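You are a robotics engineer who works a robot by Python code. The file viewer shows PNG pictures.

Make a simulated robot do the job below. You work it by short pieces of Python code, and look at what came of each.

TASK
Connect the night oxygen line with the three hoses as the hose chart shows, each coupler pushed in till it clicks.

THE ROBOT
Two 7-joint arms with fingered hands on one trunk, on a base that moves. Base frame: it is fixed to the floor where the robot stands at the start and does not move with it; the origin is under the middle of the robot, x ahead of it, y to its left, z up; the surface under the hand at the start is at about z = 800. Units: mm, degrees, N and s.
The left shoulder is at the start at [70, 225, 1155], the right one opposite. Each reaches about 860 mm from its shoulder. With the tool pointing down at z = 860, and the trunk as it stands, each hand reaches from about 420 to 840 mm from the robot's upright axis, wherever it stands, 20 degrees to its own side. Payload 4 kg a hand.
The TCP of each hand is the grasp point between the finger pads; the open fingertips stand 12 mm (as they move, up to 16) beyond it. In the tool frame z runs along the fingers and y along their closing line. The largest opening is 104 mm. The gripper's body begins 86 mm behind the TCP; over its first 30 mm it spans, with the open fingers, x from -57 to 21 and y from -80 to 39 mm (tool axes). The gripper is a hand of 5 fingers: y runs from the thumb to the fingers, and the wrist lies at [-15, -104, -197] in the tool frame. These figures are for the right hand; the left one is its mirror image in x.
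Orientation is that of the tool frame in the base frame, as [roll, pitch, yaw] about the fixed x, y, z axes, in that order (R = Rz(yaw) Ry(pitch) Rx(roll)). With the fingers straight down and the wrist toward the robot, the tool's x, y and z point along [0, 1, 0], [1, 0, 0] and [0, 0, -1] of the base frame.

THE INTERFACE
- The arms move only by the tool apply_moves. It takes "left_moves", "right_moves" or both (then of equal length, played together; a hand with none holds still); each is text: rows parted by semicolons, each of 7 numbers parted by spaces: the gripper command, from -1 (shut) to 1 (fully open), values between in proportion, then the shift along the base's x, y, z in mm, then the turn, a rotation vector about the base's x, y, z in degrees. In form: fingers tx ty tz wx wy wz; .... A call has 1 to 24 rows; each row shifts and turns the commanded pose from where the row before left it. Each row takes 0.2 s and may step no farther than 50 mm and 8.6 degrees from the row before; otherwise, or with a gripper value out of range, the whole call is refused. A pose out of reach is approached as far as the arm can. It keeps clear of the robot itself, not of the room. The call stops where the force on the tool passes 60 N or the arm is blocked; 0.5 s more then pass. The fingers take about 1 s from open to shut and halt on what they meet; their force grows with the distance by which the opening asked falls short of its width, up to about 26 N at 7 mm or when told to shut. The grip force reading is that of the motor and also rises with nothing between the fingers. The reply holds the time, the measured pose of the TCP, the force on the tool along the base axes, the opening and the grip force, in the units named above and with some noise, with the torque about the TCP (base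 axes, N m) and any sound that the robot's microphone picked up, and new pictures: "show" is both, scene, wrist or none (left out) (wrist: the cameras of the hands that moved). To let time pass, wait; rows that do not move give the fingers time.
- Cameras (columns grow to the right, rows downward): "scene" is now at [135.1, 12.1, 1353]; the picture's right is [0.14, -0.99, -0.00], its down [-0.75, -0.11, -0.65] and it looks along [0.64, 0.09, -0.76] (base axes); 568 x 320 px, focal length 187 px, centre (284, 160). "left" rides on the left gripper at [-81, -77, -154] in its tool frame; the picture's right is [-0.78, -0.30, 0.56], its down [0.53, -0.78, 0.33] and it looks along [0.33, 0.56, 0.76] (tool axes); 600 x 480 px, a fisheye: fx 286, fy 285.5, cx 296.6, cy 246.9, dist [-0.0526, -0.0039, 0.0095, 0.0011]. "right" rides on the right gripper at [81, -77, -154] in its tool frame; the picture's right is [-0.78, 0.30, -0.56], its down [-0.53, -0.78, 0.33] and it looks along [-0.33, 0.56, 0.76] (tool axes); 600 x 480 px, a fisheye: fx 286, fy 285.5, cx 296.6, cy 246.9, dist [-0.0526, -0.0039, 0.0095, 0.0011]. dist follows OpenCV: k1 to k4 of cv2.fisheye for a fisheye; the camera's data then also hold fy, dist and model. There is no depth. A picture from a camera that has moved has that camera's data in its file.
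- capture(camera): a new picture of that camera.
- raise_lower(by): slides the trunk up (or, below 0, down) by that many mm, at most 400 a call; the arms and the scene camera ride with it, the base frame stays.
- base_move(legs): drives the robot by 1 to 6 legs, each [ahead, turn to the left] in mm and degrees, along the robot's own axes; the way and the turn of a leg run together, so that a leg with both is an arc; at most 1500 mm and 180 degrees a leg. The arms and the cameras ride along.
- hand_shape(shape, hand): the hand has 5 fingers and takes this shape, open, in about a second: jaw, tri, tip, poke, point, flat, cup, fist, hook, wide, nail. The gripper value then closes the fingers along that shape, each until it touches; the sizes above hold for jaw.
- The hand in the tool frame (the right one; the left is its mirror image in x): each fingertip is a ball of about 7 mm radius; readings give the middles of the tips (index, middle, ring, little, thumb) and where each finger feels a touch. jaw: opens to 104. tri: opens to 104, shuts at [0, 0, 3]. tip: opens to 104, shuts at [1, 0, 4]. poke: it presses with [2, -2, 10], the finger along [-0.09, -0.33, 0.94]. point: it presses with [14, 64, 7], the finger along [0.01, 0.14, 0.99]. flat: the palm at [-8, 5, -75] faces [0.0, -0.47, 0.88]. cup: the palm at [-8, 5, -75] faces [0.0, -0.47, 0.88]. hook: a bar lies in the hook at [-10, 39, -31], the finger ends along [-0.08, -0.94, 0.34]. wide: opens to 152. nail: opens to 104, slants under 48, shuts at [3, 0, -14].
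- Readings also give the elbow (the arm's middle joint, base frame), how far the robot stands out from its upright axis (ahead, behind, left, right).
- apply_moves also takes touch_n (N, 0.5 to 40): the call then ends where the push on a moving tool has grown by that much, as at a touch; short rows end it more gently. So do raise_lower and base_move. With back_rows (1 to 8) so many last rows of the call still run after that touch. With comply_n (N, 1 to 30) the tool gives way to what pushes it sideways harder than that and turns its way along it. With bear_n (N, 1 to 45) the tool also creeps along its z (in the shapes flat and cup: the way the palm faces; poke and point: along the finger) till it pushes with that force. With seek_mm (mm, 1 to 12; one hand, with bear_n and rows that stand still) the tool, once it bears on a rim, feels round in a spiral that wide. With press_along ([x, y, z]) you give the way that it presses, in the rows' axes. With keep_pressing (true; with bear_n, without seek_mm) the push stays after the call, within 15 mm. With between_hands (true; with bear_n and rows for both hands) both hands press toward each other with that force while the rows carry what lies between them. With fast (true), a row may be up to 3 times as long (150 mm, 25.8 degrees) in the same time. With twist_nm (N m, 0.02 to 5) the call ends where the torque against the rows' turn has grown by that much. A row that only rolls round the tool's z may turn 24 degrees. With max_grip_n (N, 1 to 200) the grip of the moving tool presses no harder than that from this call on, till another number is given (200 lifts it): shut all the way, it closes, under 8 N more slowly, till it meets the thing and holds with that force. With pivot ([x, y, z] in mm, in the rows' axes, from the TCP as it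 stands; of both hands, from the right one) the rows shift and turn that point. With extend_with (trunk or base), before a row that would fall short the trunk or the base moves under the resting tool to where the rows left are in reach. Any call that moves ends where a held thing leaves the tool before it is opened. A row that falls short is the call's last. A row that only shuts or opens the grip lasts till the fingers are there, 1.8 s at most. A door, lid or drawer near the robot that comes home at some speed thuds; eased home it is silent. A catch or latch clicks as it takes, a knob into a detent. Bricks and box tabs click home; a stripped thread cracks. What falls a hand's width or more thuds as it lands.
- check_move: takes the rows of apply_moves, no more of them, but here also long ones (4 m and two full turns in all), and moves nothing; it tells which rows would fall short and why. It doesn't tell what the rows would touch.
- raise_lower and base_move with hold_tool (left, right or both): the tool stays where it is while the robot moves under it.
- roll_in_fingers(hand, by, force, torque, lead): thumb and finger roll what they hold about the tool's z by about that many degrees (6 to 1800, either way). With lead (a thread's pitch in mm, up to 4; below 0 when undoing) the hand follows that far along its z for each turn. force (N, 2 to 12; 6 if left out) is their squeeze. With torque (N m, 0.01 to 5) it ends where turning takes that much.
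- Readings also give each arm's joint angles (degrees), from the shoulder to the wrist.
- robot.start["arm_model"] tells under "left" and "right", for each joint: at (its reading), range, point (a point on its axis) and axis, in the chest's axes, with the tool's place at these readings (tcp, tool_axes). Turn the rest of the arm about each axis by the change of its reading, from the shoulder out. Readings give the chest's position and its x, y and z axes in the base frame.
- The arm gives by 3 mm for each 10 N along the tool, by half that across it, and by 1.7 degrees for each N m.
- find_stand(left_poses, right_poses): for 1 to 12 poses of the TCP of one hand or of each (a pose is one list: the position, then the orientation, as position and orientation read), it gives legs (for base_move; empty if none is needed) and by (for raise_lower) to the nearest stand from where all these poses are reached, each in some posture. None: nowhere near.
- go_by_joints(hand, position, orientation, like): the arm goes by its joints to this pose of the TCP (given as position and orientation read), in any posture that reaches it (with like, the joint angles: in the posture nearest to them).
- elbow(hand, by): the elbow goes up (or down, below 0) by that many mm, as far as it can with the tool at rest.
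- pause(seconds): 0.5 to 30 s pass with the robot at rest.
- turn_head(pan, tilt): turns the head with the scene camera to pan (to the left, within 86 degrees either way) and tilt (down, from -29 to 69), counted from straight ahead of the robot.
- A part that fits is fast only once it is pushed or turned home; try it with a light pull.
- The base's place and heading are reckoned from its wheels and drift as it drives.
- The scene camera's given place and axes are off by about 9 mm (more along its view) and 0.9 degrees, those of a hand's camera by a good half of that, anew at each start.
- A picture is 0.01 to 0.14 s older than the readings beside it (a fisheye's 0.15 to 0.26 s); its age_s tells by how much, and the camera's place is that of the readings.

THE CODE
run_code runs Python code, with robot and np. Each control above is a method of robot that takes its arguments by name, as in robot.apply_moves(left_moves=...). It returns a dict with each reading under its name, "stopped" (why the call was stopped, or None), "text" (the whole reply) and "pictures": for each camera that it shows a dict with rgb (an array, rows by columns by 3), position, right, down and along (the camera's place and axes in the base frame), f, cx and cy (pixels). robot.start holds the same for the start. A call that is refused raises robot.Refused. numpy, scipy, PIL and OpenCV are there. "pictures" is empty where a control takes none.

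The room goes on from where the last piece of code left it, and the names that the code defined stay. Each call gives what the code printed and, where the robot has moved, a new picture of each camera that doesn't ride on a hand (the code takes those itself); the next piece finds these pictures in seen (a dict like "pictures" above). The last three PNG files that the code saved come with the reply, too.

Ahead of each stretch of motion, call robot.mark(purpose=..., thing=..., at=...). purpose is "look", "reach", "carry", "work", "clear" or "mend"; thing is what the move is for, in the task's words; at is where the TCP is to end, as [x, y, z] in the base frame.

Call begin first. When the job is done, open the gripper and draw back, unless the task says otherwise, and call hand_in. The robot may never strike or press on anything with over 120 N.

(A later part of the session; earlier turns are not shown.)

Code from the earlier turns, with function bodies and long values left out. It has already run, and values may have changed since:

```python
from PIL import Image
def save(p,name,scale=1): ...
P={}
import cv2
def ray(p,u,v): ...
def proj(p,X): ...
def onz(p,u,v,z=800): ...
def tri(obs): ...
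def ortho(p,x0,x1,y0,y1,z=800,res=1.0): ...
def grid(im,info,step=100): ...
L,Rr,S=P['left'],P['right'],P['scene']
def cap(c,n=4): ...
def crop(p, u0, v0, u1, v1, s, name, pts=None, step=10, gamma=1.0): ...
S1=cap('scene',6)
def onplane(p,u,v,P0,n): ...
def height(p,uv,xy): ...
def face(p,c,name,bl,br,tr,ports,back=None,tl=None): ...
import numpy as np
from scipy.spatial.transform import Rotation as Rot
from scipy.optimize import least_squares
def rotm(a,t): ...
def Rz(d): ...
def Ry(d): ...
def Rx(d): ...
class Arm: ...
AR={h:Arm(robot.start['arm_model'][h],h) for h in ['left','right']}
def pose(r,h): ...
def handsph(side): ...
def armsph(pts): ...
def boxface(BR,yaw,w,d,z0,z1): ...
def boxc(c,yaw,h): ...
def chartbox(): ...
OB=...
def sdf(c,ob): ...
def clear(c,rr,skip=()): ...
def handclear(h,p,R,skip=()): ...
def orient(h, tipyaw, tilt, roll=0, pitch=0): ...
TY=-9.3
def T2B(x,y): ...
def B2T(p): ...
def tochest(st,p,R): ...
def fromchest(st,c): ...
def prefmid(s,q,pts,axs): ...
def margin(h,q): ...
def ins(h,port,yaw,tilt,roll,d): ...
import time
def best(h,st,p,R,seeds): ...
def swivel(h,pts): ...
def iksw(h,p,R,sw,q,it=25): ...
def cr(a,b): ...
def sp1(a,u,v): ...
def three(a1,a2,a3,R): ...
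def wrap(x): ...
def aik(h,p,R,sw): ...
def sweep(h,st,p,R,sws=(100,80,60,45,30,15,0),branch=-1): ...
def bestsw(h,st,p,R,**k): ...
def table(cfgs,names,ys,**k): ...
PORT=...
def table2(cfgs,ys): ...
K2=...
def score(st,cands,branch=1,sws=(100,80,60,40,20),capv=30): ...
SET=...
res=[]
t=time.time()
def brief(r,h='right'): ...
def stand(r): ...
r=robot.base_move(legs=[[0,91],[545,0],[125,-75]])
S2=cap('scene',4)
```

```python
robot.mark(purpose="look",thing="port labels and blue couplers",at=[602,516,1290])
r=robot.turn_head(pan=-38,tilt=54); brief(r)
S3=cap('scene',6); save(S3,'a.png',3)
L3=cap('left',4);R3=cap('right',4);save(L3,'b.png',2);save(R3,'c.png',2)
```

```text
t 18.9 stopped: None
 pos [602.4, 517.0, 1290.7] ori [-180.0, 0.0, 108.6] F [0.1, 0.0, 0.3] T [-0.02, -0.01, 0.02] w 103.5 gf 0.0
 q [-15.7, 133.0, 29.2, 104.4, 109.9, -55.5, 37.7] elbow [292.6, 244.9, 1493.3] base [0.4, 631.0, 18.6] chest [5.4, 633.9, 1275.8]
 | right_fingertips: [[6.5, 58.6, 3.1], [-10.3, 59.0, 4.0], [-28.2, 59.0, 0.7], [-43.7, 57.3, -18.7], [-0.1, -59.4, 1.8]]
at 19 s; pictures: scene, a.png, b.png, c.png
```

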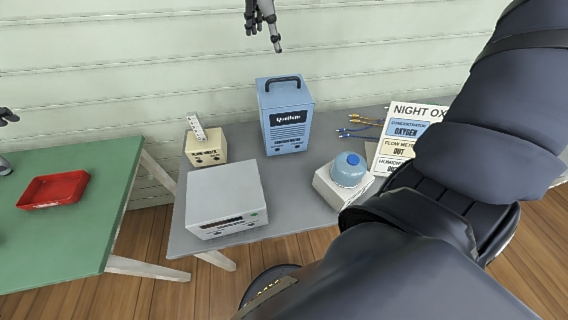

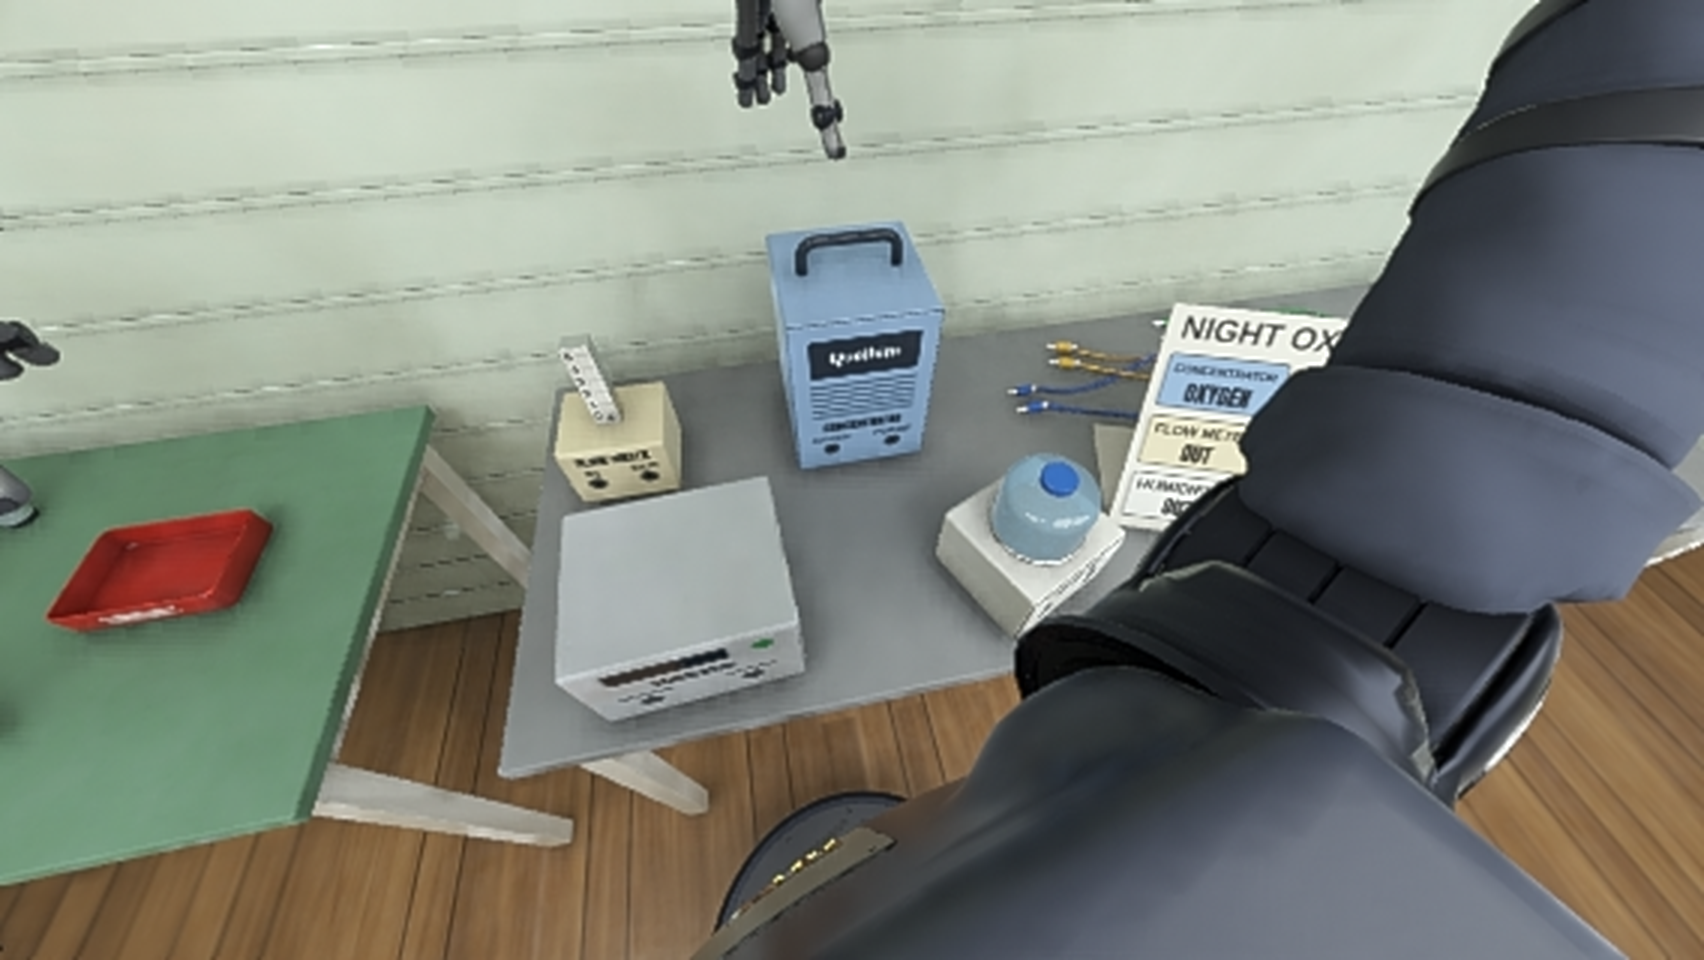

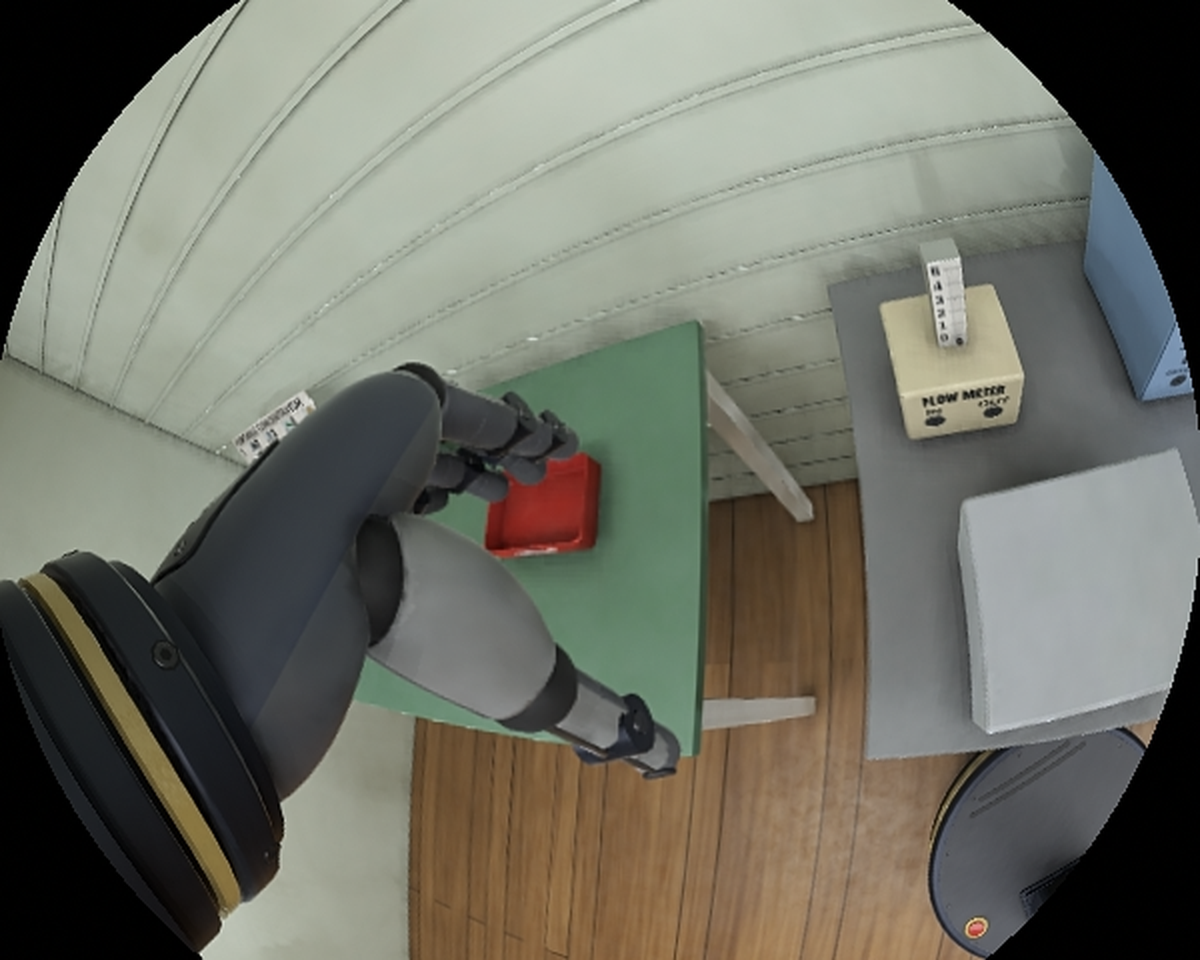

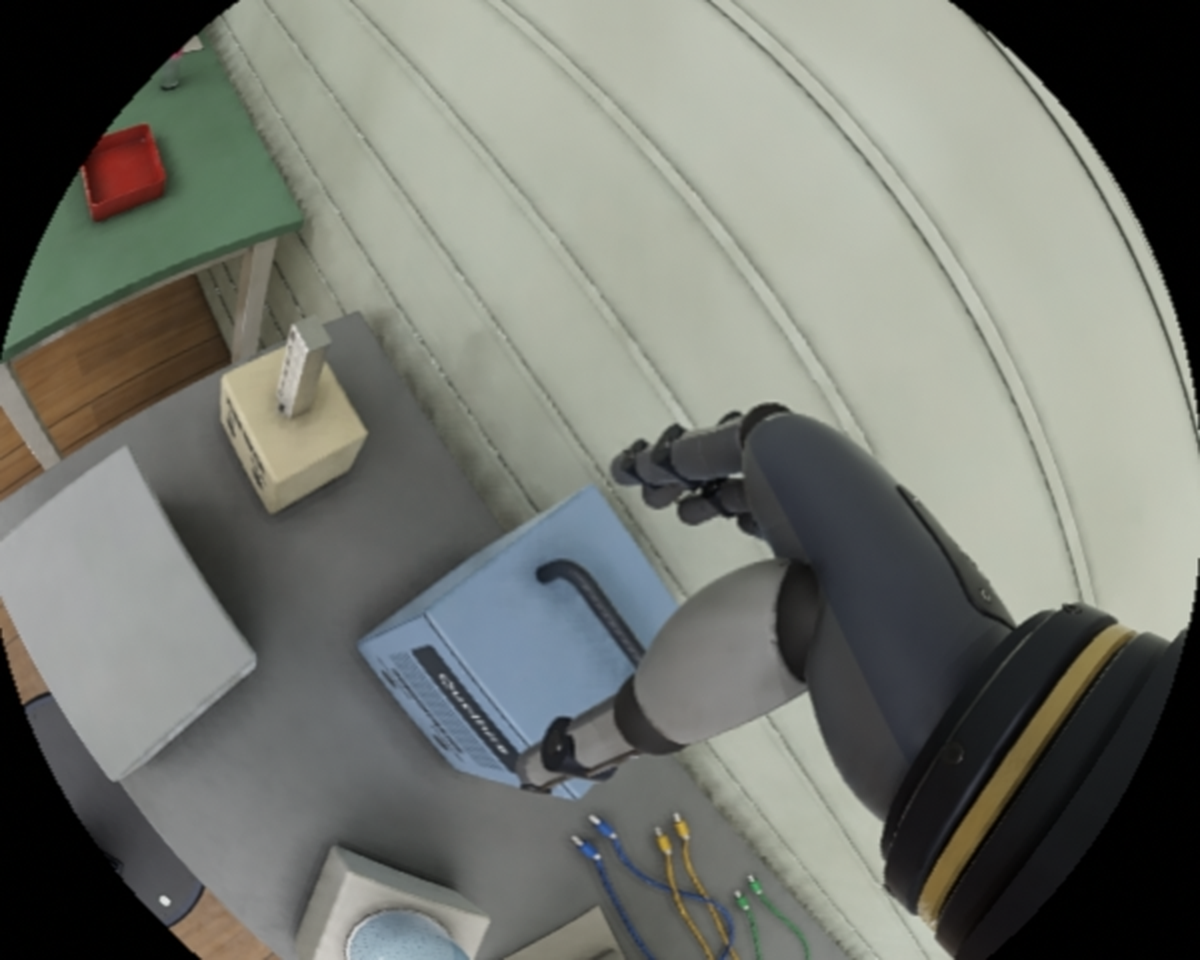

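```python
def edges(ob):
    c,R,h=ob;E=[]
    for ax in range(3):
        o=[i for i in range(3) if i!=ax]
        for s1 in (-1,1):
            for s2 in (-1,1):
                a=np.zeros(3);a[o[0]]=s1;a[o[1]]=s2;b=a.copy();a[ax]=-1;b[ax]=1
                E.append(c+(np.linspace(a,b,12)*h)@R.T)
    return E
def overlay(p,name,box=None,s=2,names=('conc','hum','vent','flow','chart','tube'),pts=None):
    u0,v0,u1,v1=box or (0,0,p['rgb'].shape[1],p['rgb'].shape[0])
    im=np.ascontiguousarray(cv2.resize(p['rgb'][v0:v1,u0:u1],None,fx=s,fy=s,interpolation=cv2.INTER_CUBIC))
    for n in names:
        for e in edges(OB[n]):
            if ((e-p['position'])@p['along']).min()<20: continue
            cv2.polylines(im,[((proj(p,e)-[u0,v0]+0.5)*s).astype(np.int32)],False,(255,0,0),1)
    if pts is not None:
        for q in proj(p,pts): cv2.circle(im,tuple(((q-[u0,v0]+0.5)*s).astype(int).tolist()),3,(255,0,255),-1)
    Image.fromarray(im).save(name)
pp=[v[0] for v in PORT.values()]+[(700,115,810),(663,119,810)]
overlay(S3,'a.png',(160,65,420,265),6,pts=pp)
overlay(R3,'b.png',(0,140,420,480),3,pts=pp)
c3=crop(S3,180,205,275,245,16,'c.png')
```

```text
at 19 s; pictures: a.png, b.png, c.png
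```

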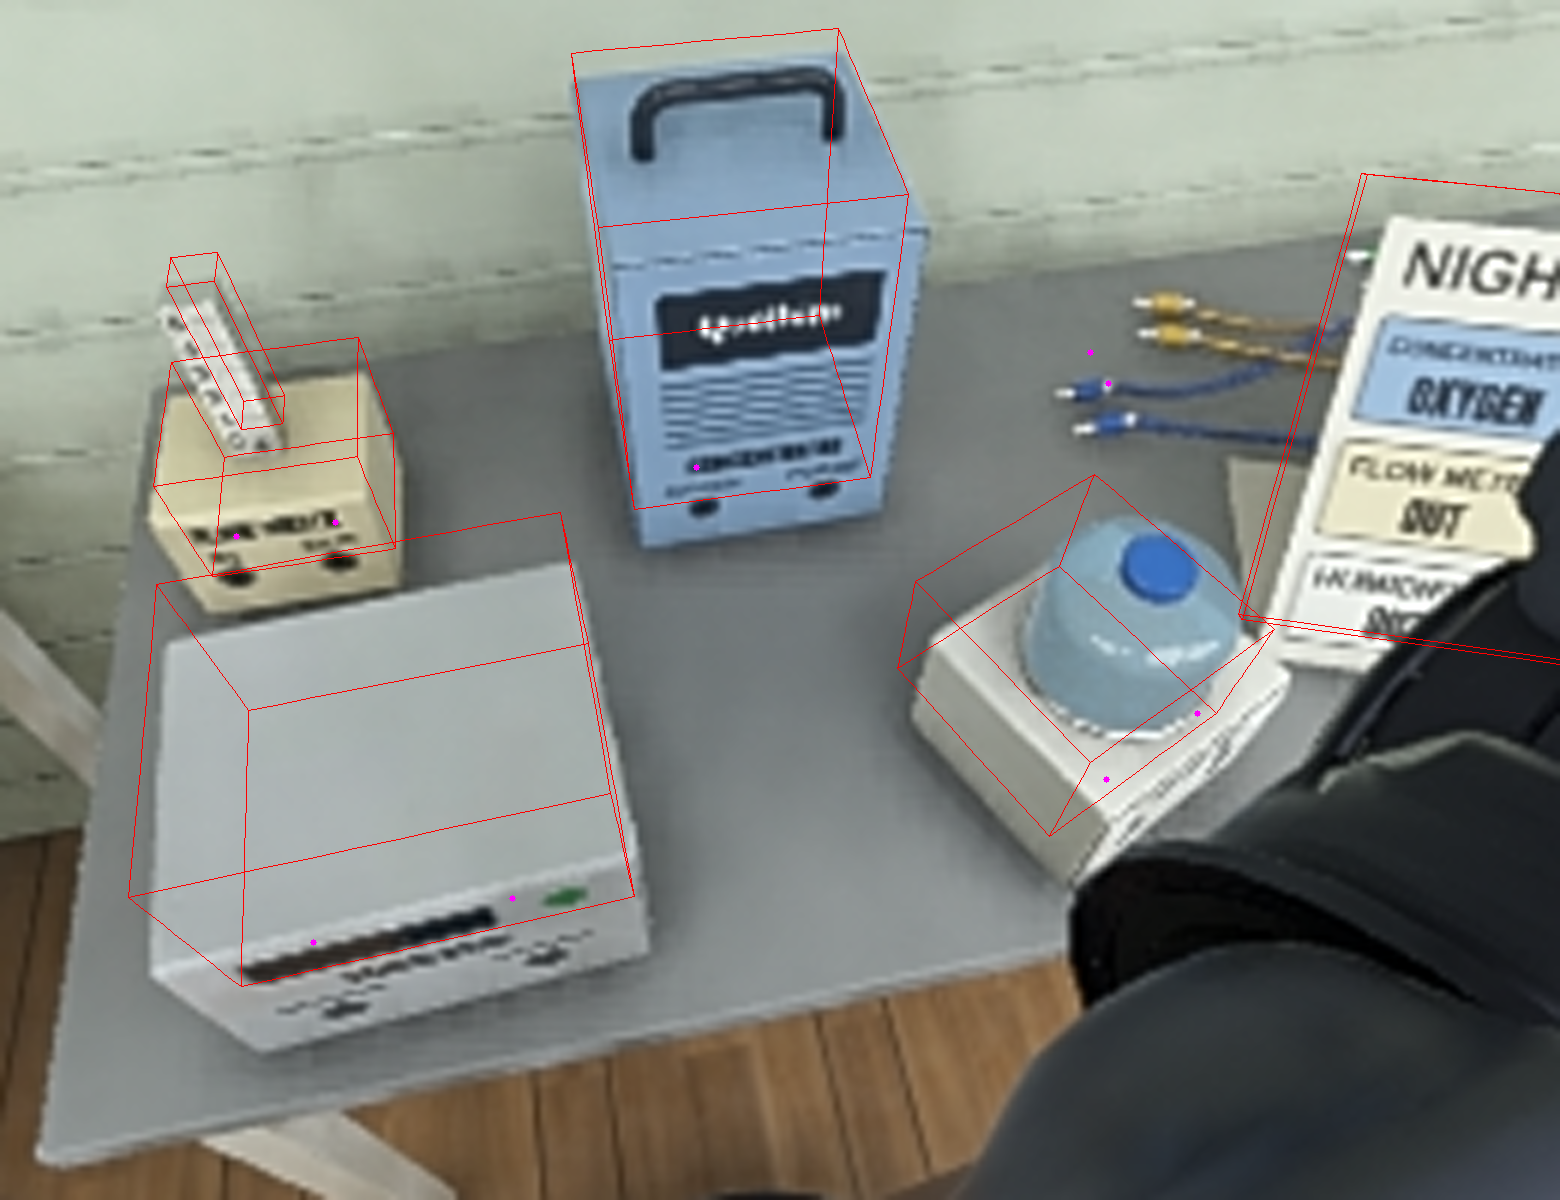

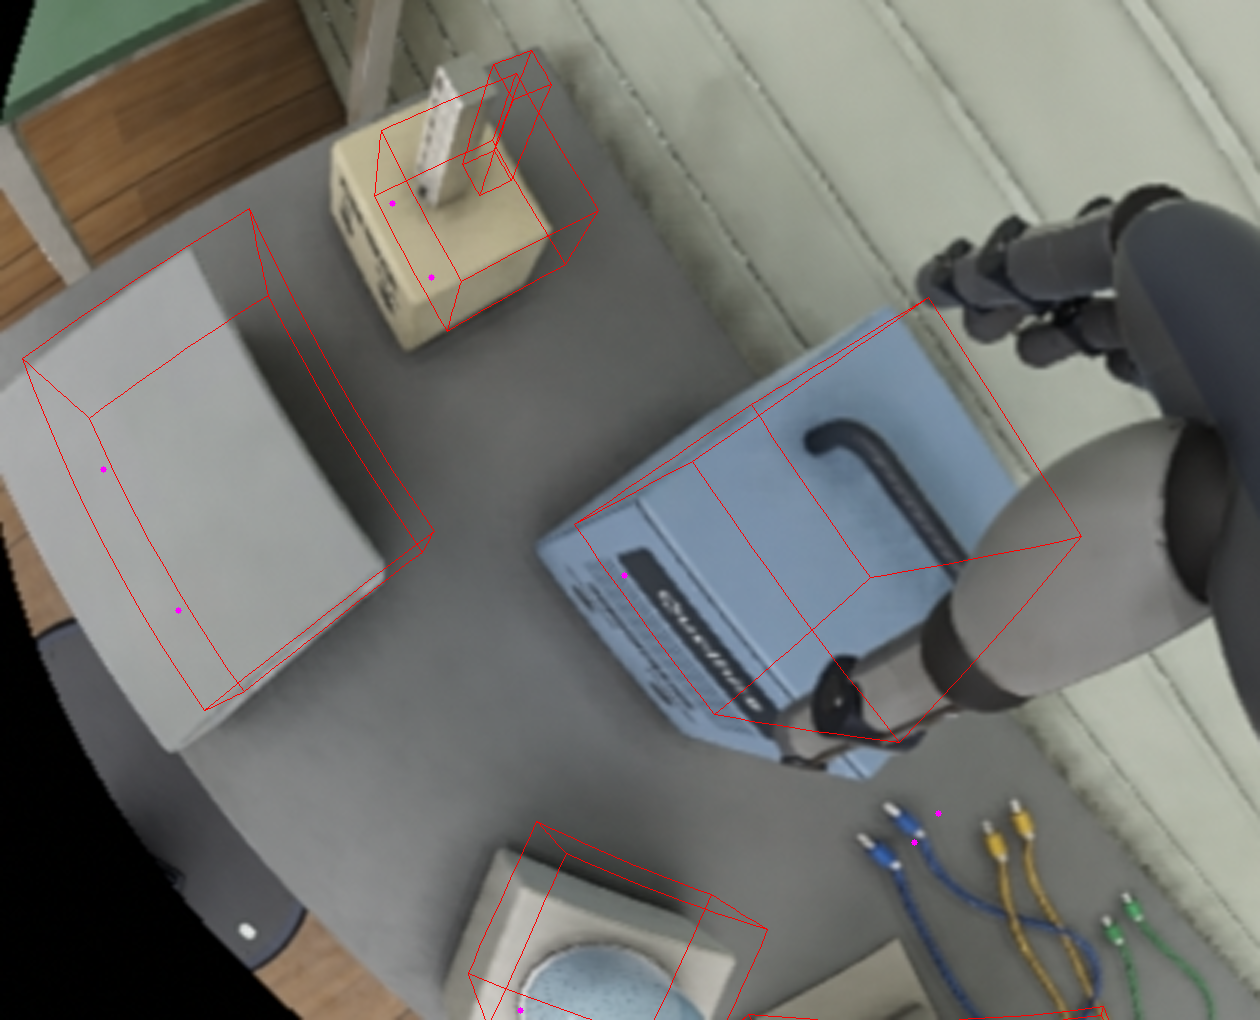

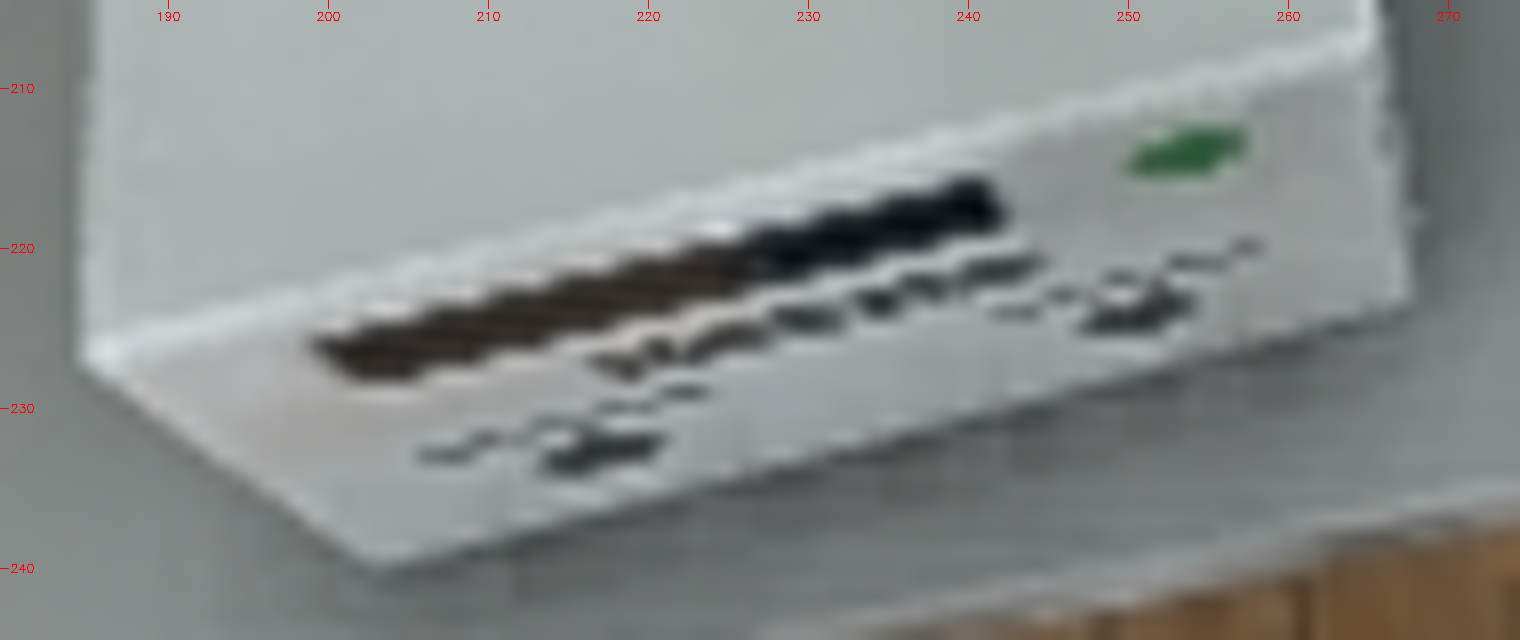

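```python
lib5=r'''
BOX0={'conc':[641,341,-9.5,186,192,258],'hum':[371,203,15.5,154,140,103],'vent':[379,608,-6,231,187,146],'flow':[694,703,-8,132,120,102]}
VIEWS={}   # name -> (picture, camera, stand)
OBS=[]     # view, landmark, u, v, sigma
def addview(n,p,cam,k,obs,c=None,s=None,sig=0.6):
    VIEWS[n]=(p,cam,k)
    OBS[:]=[o for o in OBS if not(o[0]==n and o[1] in obs)]
    for l,xy in obs.items():
        u,v=c(*xy[:2]) if c else ((xy[0]/s-0.5,xy[1]/s-0.5) if s else xy[:2])
        OBS.append((n,l,u,v,xy[2] if len(xy)>2 else sig))
def cc(u0,v0,s): return lambda x,y:(u0+x/s-0.5,v0+y/s-0.5)
PAR={'z':np.array([800.]),'ph':np.array([38.])}
for n,b in BOX0.items(): PAR[n]=np.array(b,float);PAR[n+'_p']=np.array([b[3]*0.75,b[3]*0.25])
for c_ in ('scene','left','right'): PAR['cam_'+c_]=np.zeros(6)
def lm(l,Q):
    a=l.split('.')
    if a[0] in BOX0 and len(a)==2:
        x,y,yw,w,d,h=Q[a[0]];k=a[1]
        if k[0]=='p': loc=np.array([0,Q[a[0]+'_p'][0 if k=='pL' else 1],Q['ph'][0]])
        else: loc=np.array([0 if k[0]=='F' else d,w if k[2]=='L' else 0,h if k[1]=='T' else 0])
        return np.array([x,y,Q['z'][0]])+Rz(yw)@loc
    return Q['pt_'+l]
def w2o(X,k,Q=None):
    Q=Q or PAR
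    if k==0:return np.array(X,float)
    d=Q['st%d'%k];c=np.array([600,400,0.]);return (np.array(X,float)-c)@Rz(d[2]).T+c+[d[0],d[1],0]
def o2w(X,k,Q=None):
    Q=Q or PAR
    if k==0:return np.array(X,float)
    d=Q['st%d'%k];c=np.array([600,400,0.]);return (np.array(X,float)-c-[d[0],d[1],0])@Rz(d[2])+c
def fix(p,cam,Q=None):
    Q=Q or PAR;d=Q['cam_'+cam];q=dict(p)
    M=np.array([p['right'],p['down'],p['along']]).T
    q['position']=np.array(p['position'])+M@d[:3];M=M@Rot.from_rotvec(np.radians(d[3:])).as_matrix()
    q['right'],q['down'],q['along']=M.T
    return q
EXTRA=[]
def solve(only=None,verbose=True):
    for n,(p,cam,k) in VIEWS.items():
        if k and 'st%d'%k not in PAR: PAR['st%d'%k]=PAR.get('st%d'%(k-1),np.zeros(3)).copy()
    for o in OBS:
        a=o[1].split('.')
        if not(a[0] in BOX0 and len(a)==2) and 'pt_'+o[1] not in PAR:
            p,cam,k=VIEWS[o[0]];PAR['pt_'+o[1]]=o2w(onz(fix(p,cam),o[2],o[3],850),k)
    keys=[k for k in PAR if only is None or k in only];sz=np.cumsum([0]+[len(PAR[k]) for k in keys])
    def un(x):
        Q=dict(PAR);Q.update({k:x[sz[i]:sz[i+1]] for i,k in enumerate(keys)});return Q
    byv={n:[o for o in OBS if o[0]==n] for n in VIEWS}
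    def f(x,det=False):
        Q=un(x);res=[];LM={l:lm(l,Q) for l in set(o[1] for o in OBS)};D={}
        for n,os_ in byv.items():
            if not os_:continue
            p,cam,k=VIEWS[n];uv=proj(fix(p,cam,Q),w2o([LM[o[1]] for o in os_],k,Q))
            e=uv-np.array([o[2:4] for o in os_]);D[n]=(os_,e)
            res.append((e/np.array([o[4] for o in os_])[:,None]).ravel())
        if det:return D
        for c_,st_,sr in (('scene',6,0.55),('left',3.5,0.35),('right',3.5,0.35)): res.append(Q['cam_'+c_]/([st_]*3+[sr]*3))
        res.append((Q['z']-800)/10)
        for g in EXTRA: res.append(np.atleast_1d(g(Q)))
        return np.concatenate(res)
    s=least_squares(f,np.concatenate([PAR[k] for k in keys]),loss='soft_l1',f_scale=1.5,x_scale='jac',max_nfev=25)
    PAR.update(un(s.x))
    try: sd=np.sqrt(np.diag(np.linalg.pinv(s.jac.T@s.jac)))
    except Exception: sd=np.zeros(len(s.x))
    if verbose:
        for n,(os_,e) in f(s.x,True).items():
            print(n,'rms %.2f'%np.sqrt((e**2).mean()),[(o[1],x.round(1).tolist()) for o,x in zip(os_,e) if np.abs(x).max()>2.5*o[4]])
        for i,k in enumerate(keys):
            if verbose>1 or not k.startswith('pt_'): print(k,np.round(PAR[k],2).tolist(),'+-',np.round(sd[sz[i]:sz[i+1]],1).tolist())
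def pre(b,d): return {b+'.'+k:v for k,v in d.items()}
'''
open('lib5.py','w').write(lib5); exec(lib5)
addview('S1',S1,'scene',0,{**pre('conc',dict(FBL=(808,590),FBR=(1030,772),FTR=(1138,345),FTL=(855,187),BBR=(1270,645),pL=(866,580,.3),pR=(975,668,.3))),
 **pre('hum',dict(FBL=(560,1115),FBR=(893,1310),FTR=(928,1163),FTL=(553,958),BTR=(1075,882),pL=(632,1103,.3),pR=(811,1207,.3))),
 **pre('vent',dict(FBR=(335,740),FTR=(298,522),FTL=(120,330),BBR=(612,608),BTR=(612,405),BTL=(398,242),pL=(192,530),pR=(271,625))),
 **pre('flow',dict(FBR=(648,450),FTR=(648,318),FTL=(542,242),BBR=(787,400),BTR=(792,270),pL=(568,335,.3),pR=(621,380,.3))),'cap':(843,752),'chartBL':(1118,1322)},cc(205,90,8))
addview('S0',P['scene'],'scene',0,{**pre('conc',dict(FBL=(568,642),FBR=(833,708),FTR=(705,295),FTL=(358,235),BBR=(975,515),pL=(612,613,.3),pR=(747,645,.3))),
 **pre('hum',dict(FBL=(568,1202),FBR=(922,1162),FTR=(873,1045),FTL=(460,1087),BTR=(887,773),pL=(620,1155,.3),pR=(811,1133,.3))),'vent.BBR':(377,752),'cap':(615,772)},cc(105,45,7))
addview('S0',P['scene'],'scene',0,{'chartTL':(862,333),'chartTR':(1402,573),'chartBL':(777,590),'chartBR':(1152,857)},s=3)
addview('S3',S3,'scene',1,{**pre('conc',dict(FBL=(641,548),FBR=(882,513),FTL=(610,270),FTR=(928,230),BTL=(573,80),BTR=(850,50),pL=(704,507,.3),pR=(823,489,.3))),
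 **pre('flow',dict(FBL=(208,614),FBR=(400,585),FTL=(150,522),FTR=(402,480),BTR=(368,372),pL=(236,577,.3),pR=(339,561,.3))),
 **pre('vent',dict(FBL=(261,1053),FBR=(650,950),FTL=(150,975),FTR=(637,850),BTL=(165,642),BTR=(577,562),pL=(346,1009,.3),pR=(546,958,.3))),
 **pre('hum',dict(BBL=(912,708),BTL=(930,632),FTR=(1292,682),FBL=(1070,888))),'chartTL':(1393,216),'chartBL':(1265,660),'cap':(1160,565),
 'b1':(1086,391),'b2':(1106,424),'y1':(1168,302),'y2':(1172,333),'footL':(1227,459)},cc(160,65,6))
addview('R3',R3,'right',1,{**pre('flow',dict(FTL=(331,148),FBR=(405,352),FTR=(412,300),BTR=(552,232))),**pre('vent',dict(BTL=(191,245),BTR=(388,573),FTR=(172,754))),
 **pre('conc',dict(FBL=(536,549),FTL=(637,498),BTL=(888,308),FBR=(688,735),FTR=(864,780))),**pre('hum',dict(BBL=(500,849),BTL=(520,887),BTR=(735,962))),
 'b1':(905,820,.4),'b2':(880,852,.4),'y1':(1022,822,.4),'y2':(995,845,.4),'g1':(1133,909,.4),'g2':(1114,932,.4),'footL':(896,938)},cc(0,140,3),sig=1)
addview('L0',L,'left',0,{'conc.FBR':(627,634),**pre('hum',dict(BTR=(729,710),BBR=(766,710),FBR=(864,829),FTR=(848,858),BTL=(580,832))),
 **pre('vent',dict(BBR=(480,775),FBR=(515,917),BTR=(382,778),FTR=(416,945),BTL=(290,796))),'flow.FBR':(402,711),'chartTL':(871,421),'chartBL':(905,735),'cap':(637,880),
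 'g1':(998,244,.5),'g2':(1015,270,.5),'y1':(848,346,.5),'y2':(855,379,.5),'b1':(787,467,.5),'b2':(803,501,.5)},s=2,sig=1)
addview('R0',Rr,'right',0,{'chartTR':(358,934),'conc.BBR':(133,178),'footL':(123,409),'g1':(411,430,.5),'g2':(386,451,.5),'y1':(253,315,.5),'y2':(222,330,.5),'b1':(140,306,.5),'b2':(116,329,.5)},s=2,sig=1)
addview('L3',L3,'left',1,{**pre('flow',dict(FBL=(910,440),FBR=(1018,424),BTL=(880,302),BTR=(992,283),FTL=(897,385),FTR=(1024,372),pL=(935,421,.5),pR=(993,411,.5))),
 **pre('vent',dict(BTL=(964,500),BTR=(1178,449),FTL=(986,733))),'conc.FBL':(1140,401),'conc.BBL':(1085,272)},s=2,sig=1)
EXTRA[:]=[lambda Q:[(Q['pt_'+n][2]-Q['z'][0]-9)/1.5 for n in ('b1','b2','y1','y2','g1','g2')],lambda Q:[(Q['pt_chartBR'][2]-Q['pt_chartBL'][2])/1]]
t=time.time();solve(verbose=2);print(time.time()-t)
```

```text
S1 rms 0.56 [('vent.pL', [2.4, 2.7])]
S0 rms 1.45 [('chartTL', [2.1, 3.9]), ('chartTR', [-0.2, 7.7])]
S3 rms 1.76 [('flow.FTR', [-6.6, 2.2]), ('vent.pL', [8.5, -2.5]), ('hum.BBL', [0.5, 1.6]), ('chartTL', [-6.3, 2.9]), ('chartBL', [2.9, -2.1]), ('cap', [-3.9, 0.5])]
R3 rms 0.77 []
L0 rms 1.77 [('hum.BTL', [0.8, -2.7]), ('chartTL', [-0.8, -2.9]), ('chartBL', [2.9, 6.5]), ('cap', [-0.8, -6.4])]
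R0 rms 27.14 [('chartTR', [94.3, -66.0])]
L3 rms 1.25 [('flow.FTL', [2.0, 5.2])]
z [806.05] +- [5.0]
ph [37.5] +- [0.9]
conc [631.86, 341.81, -7.99, 186.3, 195.45, 259.93] +- [4.1, 3.3, 0.4, 1.6, 2.0, 1.9]
conc_p [139.34, 49.4] +- [1.5, 1.2]
hum [363.56, 202.04, 16.71, 155.85, 145.44, 101.91] +- [2.3, 2.1, 0.4, 1.5, 1.5, 1.6]
hum_p [118.34, 38.89] +- [1.2, 1.0]
vent [366.38, 602.66, -4.77, 228.7, 185.07, 146.09] +- [3.2, 4.3, 0.3, 1.7, 1.5, 1.6]
vent_p [143.46, 61.51] +- [20.1, 1.4]
flow [681.45, 703.08, -8.9, 135.58, 116.04, 105.41] +- [5.0, 5.1, 0.5, 1.7, 2.0, 2.0]
flow_p [103.57, 33.23] +- [1.5, 1.4]
cam_scene [-3.83, 0.08, -13.26, -0.03, -0.2, -1.07] +- [1.8, 2.8, 2.3, 0.1, 0.2, 0.2]
cam_left [-2.62, 11.13, 3.3, -0.61, -0.14, -0.06] +- [2.6, 3.1, 3.3, 0.3, 0.2, 0.2]
cam_right [-3.27, -5.13, -9.91, 0.12, -0.05, -0.57] +- [3.1, 2.9, 3.1, 0.2, 0.2, 0.2]
st1 [-25.15, 10.46, 1.1] +- [2.7, 4.2, 0.1]
pt_cap [419.14, 304.97, 988.23] +- [5.0, 4.1, 6.9]
pt_chartBL [413.93, 141.36, 830.01] +- [6.6, 2.9, 12.1]
pt_chartTL [576.61, 68.37, 1035.65] +- [10.0, 4.1, 18.0]
pt_chartTR [476.03, -474.8, 880.44] +- [670.9, 939.9, 928.4]
pt_chartBR [225.15, -215.49, 830.75] +- [3.0, 5.5, 12.2]
pt_b1 [692.98, 129.12, 812.57] +- [4.4, 2.9, 5.1]
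pt_b2 [654.93, 131.88, 811.86] +- [4.1, 2.7, 5.2]
pt_y1 [765.6, 8.18, 814.31] +- [4.8, 3.1, 5.1]
pt_y2 [728.99, 24.03, 814.31] +- [4.5, 2.9, 5.1]
pt_footL [594.74, 55.97, 804.66] +- [4.0, 3.1, 5.8]
pt_g1 [762.38, -216.55, 815.13] +- [4.8, 3.6, 5.1]
pt_g2 [725.47, -206.28, 814.4] +- [4.6, 3.4, 5.1]
5.52146577835083
at 19 s; pictures: none, as the robot has not moved
```

```python
OBS[:]=[o for o in OBS if (o[0],o[1]) not in [('S3','flow.FTR'),('L3','flow.FTL')]]
PAR['pt_chartTR']=np.array([362,-304,1051.]);PAR['vent_p'][0]=170;PAR['pt_chartTL']=np.array([576,62,1046.]);PAR['pt_chartBL']=np.array([430,135,806.]);PAR['pt_chartBR']=np.array([232,-225,806.])
solve(verbose=0);solve(verbose=2)
```

```text
S1 rms 0.24 []
S0 rms 0.28 []
S3 rms 0.45 [('hum.BBL', [0.3, 2.0])]
R3 rms 0.66 []
L0 rms 0.90 [('hum.BTL', [0.3, -3.0])]
R0 rms 0.37 []
L3 rms 0.70 []
z [793.6] +- [5.3]
ph [39.01] +- [0.9]
conc [645.18, 341.13, -8.46, 189.22, 198.83, 265.24] +- [4.0, 3.3, 0.3, 1.6, 1.9, 1.9]
conc_p [141.16, 49.84] +- [1.5, 1.2]
hum [370.37, 201.87, 16.03, 158.35, 147.6, 105.42] +- [2.2, 2.1, 0.3, 1.4, 1.5, 1.6]
hum_p [120.78, 39.7] +- [1.2, 1.0]
vent [377.37, 608.89, -5.14, 231.35, 188.48, 149.72] +- [3.0, 4.2, 0.3, 1.7, 1.5, 1.6]
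vent_p [172.44, 61.57] +- [1.6, 1.4]
flow [698.53, 707.95, -9.22, 136.8, 119.64, 105.47] +- [4.8, 5.0, 0.5, 1.7, 2.0, 1.9]
flow_p [104.59, 33.28] +- [1.4, 1.3]
cam_scene [-4.36, -2.44, -13.04, -0.26, 0.35, -0.68] +- [1.7, 2.6, 2.3, 0.1, 0.2, 0.2]
cam_left [-0.02, 6.53, 8.05, -0.16, -0.0, 0.39] +- [2.2, 2.7, 3.7, 0.2, 0.2, 0.2]
cam_right [0.81, -2.86, -4.35, -0.38, 0.34, 0.04] +- [2.6, 2.4, 3.1, 0.2, 0.2, 0.2]
st1 [-34.73, -0.02, 0.87] +- [2.5, 4.1, 0.1]
pt_cap [419.98, 299.32, 992.76] +- [2.8, 2.9, 4.6]
pt_chartBL [429.97, 140.46, 797.52] +- [2.9, 2.2, 6.4]
pt_chartTL [566.62, 68.67, 1057.11] +- [3.8, 2.4, 4.8]
pt_chartTR [360.8, -303.78, 1061.75] +- [2.4, 2.5, 4.3]
pt_chartBR [229.0, -233.36, 797.52] +- [2.2, 3.0, 6.5]
pt_b1 [705.06, 123.93, 799.95] +- [4.3, 2.8, 5.4]
pt_b2 [666.16, 127.11, 799.44] +- [4.0, 2.7, 5.4]
pt_y1 [777.56, -0.25, 801.75] +- [4.7, 2.9, 5.4]
pt_y2 [740.38, 16.34, 801.82] +- [4.4, 2.8, 5.3]
pt_footL [604.19, 50.66, 793.25] +- [3.9, 3.0, 6.0]
pt_g1 [771.43, -229.13, 802.58] +- [4.8, 3.3, 5.4]
pt_g2 [733.84, -218.09, 801.95] +- [4.5, 3.2, 5.4]
at 19 s; pictures: none, as the robot has not moved
```

```python
lib6=r'''
def setOB(k):
    global KST;KST=k;dy=PAR['st%d'%k][2] if k else 0;z=PAR['z'][0]
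    for n in BOX0:
        x,y,yw,w,d,h=PAR[n];OB[n]=boxface(w2o([x,y,0],k),yw+dy,w,d,z,z+h)
    c,R,h=OB['conc'];OB['handle']=(c+[0,0,h[2]+27],R,np.array([10,62,28.]))
    c,R,h=OB['flow'];OB['tube']=(c+[0,0,h[2]+62],R,np.array([14,16,62.]))
    c,R,h=OB['hum'];cp=w2o(PAR['pt_cap'],k);OB['dome']=(np.array([cp[0],cp[1],cp[2]-46]),R,np.array([52,52,46.]))
    a,b,t,u=[w2o(PAR['pt_chart'+s],k) for s in ('BL','BR','TL','TR')]
    ey=(a+t-b-u)/2;w=np.linalg.norm(ey);ey/=w;ez=(t+u-a-b)/2;ez-=ey*(ez@ey);h=np.linalg.norm(ez);ez/=h;ex=np.cross(ey,ez)
    OB['chart']=((a+b+t+u)/4+3*ex,np.array([ex,ey,ez]).T,np.array([5,w/2+2,h/2+2]))
    OB['foot']=boxc(w2o((420,-90,z+15),k),-28.7+dy,(90,210,15));OB['wall']=boxc(w2o((845/0.987+100,0,1200),k),-9.3+dy,(100,3000,1200))
def port(n):
    d={'humO':'hum.pR','humI':'hum.pL','ventR':'vent.pR','ventL':'vent.pL','conc':'conc.pL','flowO':'flow.pR','flowI':'flow.pL'}[n]
    return w2o(lm(d,PAR),KST),PAR[d.split('.')[0]][2]+(PAR['st%d'%KST][2] if KST else 0)
def show(h,st,p,R,sws=(110,90,70,50,30,10),branch=0):
    for o in sweep(h,st,p,R,sws=sws,branch=branch): print('   sw',o[0],'margin',round(o[1]),'clear',o[2],o[3].round())
def slerp(Ra,Rb,t): return Rot.from_rotvec(Rot.from_matrix(Rb@Ra.T).as_rotvec()*t).as_matrix()@Ra
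def path(W,v=36,w=7.0,smooth=True,ease=True):
    # W: list of (p,R,grip); returns poses, one per row, along a rounded polyline
    dense=[]
    for (pa,Ra,ga),(pb,Rb,gb) in zip(W[:-1],W[1:]):
        n=max(np.linalg.norm(pb-pa)/v,np.degrees(Rot.from_matrix(Rb@Ra.T).magnitude())/w,0.2);n=int(np.ceil(n*10))
        dense+=[(pa+(pb-pa)*t,slerp(Ra,Rb,t),ga+(gb-ga)*t) for t in np.arange(n)/n]
    dense.append(W[-1]);N=len(dense)
    if smooth and len(W)>2:
        out=[]
        for i in range(N):
            m=min(i,N-1-i,12);s=dense[i-m:i+m+1]
            out.append((np.mean([a[0] for a in s],0),Rot.from_matrix(np.array([a[1] for a in s])).mean().as_matrix(),dense[i][2]))
        dense=out
    n=max(1,int(np.ceil((N-1)/10)));wt=np.ones(n)
    if ease and n>=3: wt=np.r_[0.55,np.ones(n-1),0.45]
    idx=np.round(np.cumsum(wt)/wt.sum()*(N-1)).astype(int)
    return [dense[i] for i in idx]
def rows(p,R,ps):
    out=[]
    for pb,Rb,g in ps:
        w=np.degrees(Rot.from_matrix(Rb@R.T).as_rotvec());d=pb-p
        out.append('%.3f %.2f %.2f %.2f %.3f %.3f %.3f'%(g,*d,*w));p,R=pb,Rb
    return '; '.join(out)
def pathclear(h,ps,skip=()): return min(handclear(h,p,R,skip)+(i,) for i,(p,R,g) in enumerate(ps))
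def armclear(r,h='right'):
    st=stand(r);pts=AR[h].fk(r[h+'_joint angles'])[2];c,rr=armsph(pts)
    return 'arm',clear(fromchest(st,c),rr),'hand',handclear(h,*pose(r,h)),'swivel',round(swivel(h,pts)),'margin',round(margin(h,np.array(r[h+'_joint angles'])))
def G(mm): return float(np.clip(mm/52-1,-1,1))
'''
open('lib6.py','w').write(lib6); exec(lib6)
EXTRA.append(lambda Q:(Q['z']-800)/2.5); solve(verbose=0); print(PAR['z'],PAR['st1'])
setOB(1); st=stand(r); print(st,B2T(o2w([st[0],st[1],0],1)))
b2=w2o(PAR['pt_b2'],1);b1=w2o(PAR['pt_b1'],1);print(b1,b2)
T={'b2':(b2+[0,0,5],orient('right',88,-5,0)),'b1':(b1+[0,0,5],orient('right',88,-5,0)),'bs':(b2+[-10,75,5],orient('right',75,12,0)),
 'hO30':ins('right',*port('humO'),12,30,40),'hO45':ins('right',*port('humO'),12,45,40),'vL':ins('right',*port('ventL'),12,30,40)}
for n,(p,R) in T.items():
    print(n,p,handclear('right',p,R));show('right',st,p,R)
```

```text
[798.7] [-33.9   3.2   0.9]
(5.4, 633.9, np.float64(18.614320281696322), 120.79999999999995) [-60.9 637.9]
[672.3 127.8 804.9] [633.5 130.4 804.4]
b2 [633.5 130.4 809.4] (22.2, 'chart', 0)
   sw 110 margin 61 clear 22.3 [ -5.  55.   7.  65.  56. -39.  -5.]
   sw 110 margin -3 clear 22.3 [  -5.   55.    7.   65. -124.   39.  175.]
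   sw 90 margin 62 clear 21.2 [ -4.  66. -11.  65.  64. -30.   5.]
   sw 90 margin -3 clear 21.2 [  -4.   66.  -11.   65. -116.   30. -175.]
   sw 70 margin 63 clear 21.6 [ 10.  75. -41.  65.  72. -19.  15.]
   sw 70 margin 7 clear 21.6 [  10.   75.  -41.   65. -108.   19. -165.]
   sw 50 margin 45 clear 23.5 [  54.   79. -102.   65.   77.   -9.   27.]
   sw 50 margin 19 clear 23.5 [  54.   79. -102.   65. -103.    9. -153.]
   sw 30 margin -5 clear 26.7 [  88.   72. -152.   65.  -65.   -2. -174.]
   sw 30 margin -5 clear 26.7 [  88.   72. -152.   65.  115.    2.    6.]
   sw 10 margin -19 clear 31.0 [ -85.  118.    4.   65.  -76.  -13. -146.]
   sw 10 margin -19 clear 31.0 [-85. 118.   4.  65. 104.  13.  34.]
b1 [672.3 127.8 809.9] (40.8, 'chart', 0)
   sw 110 margin 51 clear 27.7 [  9.  57.  -6.  53.  61. -38.  -9.]
   sw 110 margin 1 clear 27.7 [   9.   57.   -6.   53. -119.   38.  171.]
   sw 90 margin 51 clear 26.5 [ 15.  65. -29.  53.  73. -29.  -3.]
   sw 90 margin -5 clear 26.5 [  15.   65.  -29.   53. -107.   29.  177.]
   sw 70 margin 51 clear 27.1 [ 31.  71. -62.  53.  87. -20.   1.]
   sw 70 margin -7 clear 27.1 [  31.   71.  -62.   53.  -93.   20. -179.]
   sw 50 margin 40 clear 29.3 [  59.   72. -107.   53.  110.  -11.   -4.]
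   sw 50 margin -4 clear 29.3 [  59.   72. -107.   53.  -70.   11.  176.]
   sw 30 margin -10 clear 33.0 [  79.   67. -144.   53. -174.   -5.  -63.]
   sw 30 margin 3 clear 33.0 [  79.   67. -144.   53.    6.    5.  117.]
   sw 10 margin -22 clear 37.7 [  87.   59. -169.   53. -107.  -12. -112.]
   sw 10 margin -22 clear 37.7 [  87.   59. -169.   53.   73.   12.   68.]
bs [623.5 205.4 809.4] (55.0, 'chart', 0)
   sw 110 margin 54 clear 28.9 [-12.  53.   9.  76.  54. -39.  22.]
   sw 110 margin 14 clear 28.9 [ -12.   53.    9.   76. -126.   39. -158.]
   sw 90 margin 54 clear 54.0 [-12.  65.  -7.  76.  59. -28.  34.]
   sw 90 margin 26 clear 54.0 [ -12.   65.   -7.   76. -121.   28. -146.]
   sw 70 margin 66 clear 56.6 [  0.  76. -35.  76.  58. -17.  52.]
   sw 70 margin 42 clear 56.6 [   0.   76.  -35.   76. -122.   17. -128.]
   sw 50 margin 41 clear 58.6 [  57.   80. -106.   76.   32.   -8.   94.]
   sw 50 margin 16 clear 58.6 [  57.   80. -106.   76. -148.    8.  -86.]
   sw 30 margin -12 clear 62.1 [  94.   72. -159.   76.  -45.  -10. -173.]
   sw 30 margin -12 clear 62.1 [  94.   72. -159.   76.  135.   10.    7.]
   sw 10 margin -14 clear 64.4 [ -80.  120.    0.   76.  -59.  -20. -142.]
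   sw 10 margin -14 clear 64.4 [-80. 120.   0.  76. 121.  20.  38.]
hO30 [288.3 226.3 837.6] (15.2, 'dome', 18)
   sw 110 margin 11 clear 128.8 [-55.  14.  49. 124.  43. -75.  70.]
   sw 110 margin 11 clear 128.8 [ -55.   14.   49.  124. -137.   75. -110.]
   sw 90 margin -2 clear 133.4 [-68.  26.  43. 124.  46. -63.  84.]
   sw 90 margin -2 clear 133.4 [ -68.   26.   43.  124. -134.   63.  -96.]
   sw 70 margin 5 clear 134.8 [  99.  142. -140.  124.   47.  -49.   99.]
   sw 70 margin 5 clear 134.8 [  99.  142. -140.  124. -133.   49.  -81.]
   sw 50 margin 8 clear 133.1 [  83.  129. -139.  124.   41.  -37.  118.]
   sw 50 margin 8 clear 133.1 [  83.  129. -139.  124. -139.   37.  -62.]
   sw 30 margin 17 clear 128.4 [  60.  116. -130.  124.   25.  -27.  147.]
   sw 30 margin 9 clear 128.4 [  60.  116. -130.  124. -155.   27.  -33.]
   sw 10 margin 2 clear 121.3 [  19.  108. -102.  124.   -6.  -24. -170.]
   sw 10 margin -10 clear 121.3 [  19.  108. -102.  124.  174.   24.   10.]
hO45 [288.3 226.3 837.6] (32.7, 'hum', 9)
   sw 110 margin 13 clear 126.5 [-53.  19.  53. 113.  61. -82.  64.]
   sw 110 margin 13 clear 126.5 [ -53.   19.   53.  113. -119.   82. -116.]
   sw 90 margin 0 clear 132.0 [-66.  30.  47. 113.  69. -66.  72.]
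   sw 90 margin 0 clear 132.0 [ -66.   30.   47.  113. -111.   66. -108.]
   sw 70 margin 8 clear 134.6 [ 100.  139. -137.  113.   76.  -50.   78.]
   sw 70 margin 8 clear 134.6 [ 100.  139. -137.  113. -104.   50. -102.]
   sw 50 margin 10 clear 134.3 [  83.  127. -137.  113.   83.  -33.   83.]
   sw 50 margin 10 clear 134.3 [  83.  127. -137.  113.  -97.   33.  -97.]
   sw 30 margin 19 clear 131.0 [  60.  116. -128.  113.   91.  -16.   85.]
   sw 30 margin 19 clear 131.0 [  60.  116. -128.  113.  -89.   16.  -95.]
   sw 10 margin 22 clear 124.9 [  20.  108. -103.  113. -142.   -2.  -32.]
   sw 10 margin 24 clear 124.9 [  20.  108. -103.  113.   38.    2.  148.]
vL [311.2 779.4 837.6] (31.4, 'vent', 9)
   sw 110 margin 17 clear 83.8 [  56.    7. -101.  106.   50.  -98. -137.]
   sw 110 margin 17 clear 83.8 [  56.    7. -101.  106. -130.   98.   43.]
   sw 90 margin 25 clear 105.9 [  70.    2. -115.  106.   61.  -84. -128.]
   sw 90 margin 25 clear 105.9 [  70.    2. -115.  106. -119.   84.   52.]
   sw 70 margin 17 clear 113.6 [  84.   -6. -127.  106.   71.  -69. -121.]
   sw 70 margin 17 clear 113.6 [  84.   -6. -127.  106. -109.   69.   59.]
   sw 50 margin 7 clear 121.9 [  95.  -16. -138.  106.   81.  -54. -117.]
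   sw 50 margin 7 clear 121.9 [  95.  -16. -138.  106.  -99.   53.   63.]
   sw 30 margin -6 clear 130.0 [ 105.  -29. -147.  106.   91.  -37. -115.]
   sw 30 margin -6 clear 130.0 [ 105.  -29. -147.  106.  -89.   37.   65.]
   sw 10 margin -19 clear 137.1 [ 115.  -42. -154.  106.  107.  -21. -121.]
   sw 10 margin -19 clear 137.1 [ 115.  -42. -154.  106.  -73.   21.   59.]
at 19 s; pictures: none, as the robot has not moved
```

```python
p0,Rc0=pose(r,'right')
Rg=orient('right',88,-5,0)
po,yo=port('humO')
W=[(b2+[-30,110,330],Rg,-.45),(b2+[0,10,100],Rg,-.45),(b2+[0,0,8],Rg,-.45),(*T['bs'],-1),(b2+[-50,70,200],orient('right',70,12,0),-1),
   (np.array([400,170,1040.]),orient('right',40,12,15),-1),(po+[-110,-40,110],orient('right',yo,12,35),-1),(*ins('right',po,yo,12,35,60),-1),(*ins('right',po,yo,12,35,15),-1)]
c=robot.check_move(right_moves=rows(p0,Rc0,W));print(c['text'] if 'text' in c else c)
print(c.keys())
```

```text
every row is in reach
right fingertips at the last pose, as now bent (base frame): [[332.0, 192.0, 803.0], [316.0, 189.0, 799.0], [299.0, 183.0, 799.0], [283.0, 171.0, 813.0], [298.0, 282.0, 870.0]]
dict_keys(['stopped', 'text', 'every row is in reach', 'right fingertips at the last pose, as now bent (base frame)', 'pictures'])
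at 19 s; pictures: scene
```

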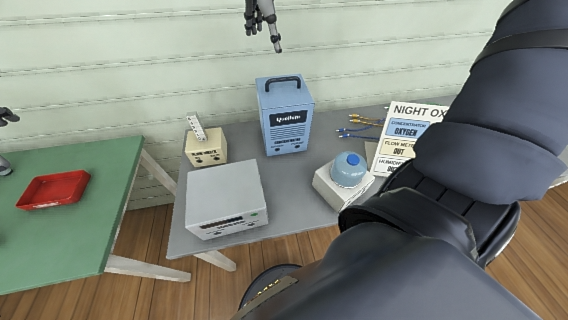

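```python
def run(ps,h='right',show='none',**k):
    global r
    p,R=pose(r,h)
    for i in range(0,len(ps),24):
        ch=ps[i:i+24]
        r=robot.apply_moves(**{h+'_moves':rows(p,R,ch)},show=show,**k)
        if r['stopped']: break
        p,R=ch[-1][:2]
    return r
def here(g,h='right'): return (*pose(r,h),g)
robot.mark(purpose="reach",thing="blue hose coupler",at=[float(x) for x in b2+[0,0,8]])
r=robot.hand_shape(shape='tri',hand='right');brief(r)
ps=path([here(1),(b2+[-30,110,340],Rg,0),(b2+[-5,20,130],Rg,G(30))],v=40)
print(len(ps),pathclear('right',ps))
if pathclear('right',ps)[0]>20:
    run(ps);brief(r);print(armclear(r))
    R4=cap('right');overlay(R4,'a.png',s=2,pts=[b1,b2])
```

```text
t 19.8 stopped: None
 pos [602.3, 517.0, 1290.7] ori [-180.0, 0.0, 108.6] F [0.1, 1.0, -0.3] T [0.01, 0.0, 0.01] w 102.0 gf 0.0
 q [-15.7, 133.0, 29.2, 104.4, 109.9, -55.5, 37.7] elbow [292.6, 244.9, 1493.3] base [0.4, 631.0, 18.6] chest [5.4, 633.9, 1275.8]
 | right_fingertips: [[9.3, 58.4, 3.2], [-8.4, 58.4, 3.9], [-24.5, -6.8, -51.0], [-36.8, -9.2, -56.7], [-0.1, -59.4, 1.8]]
15 (50.0, 'chart', 1, 14)
t 23.3 stopped: None
 pos [629.1, 153.0, 935.4] ori [-179.8, 5.0, 88.4] F [-0.2, -0.7, -0.6] T [-0.01, 0.03, 0.0] w 26.7 gf 0.2
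 q [18.7, 94.1, -49.5, 85.1, 72.7, -26.1, 28.3] elbow [258.5, 133.0, 1286.7] base [0.4, 631.0, 18.6] chest [5.3, 633.9, 1276.3]
 | right_fingertips: [[9.0, 20.1, 3.8], [-9.5, 21.2, 5.1], [-24.3, -6.6, -56.0], [-36.2, -8.2, -62.7], [0.3, -20.2, 3.2]]
 | right joints allow a turn about the tool's z of: [160.0, 0.0]
('arm', (93.8, 'chart', 11), 'hand', (52.6, 'chart', 1), 'swivel', 63, 'margin', 53)
at 23 s; pictures: scene, a.png
```

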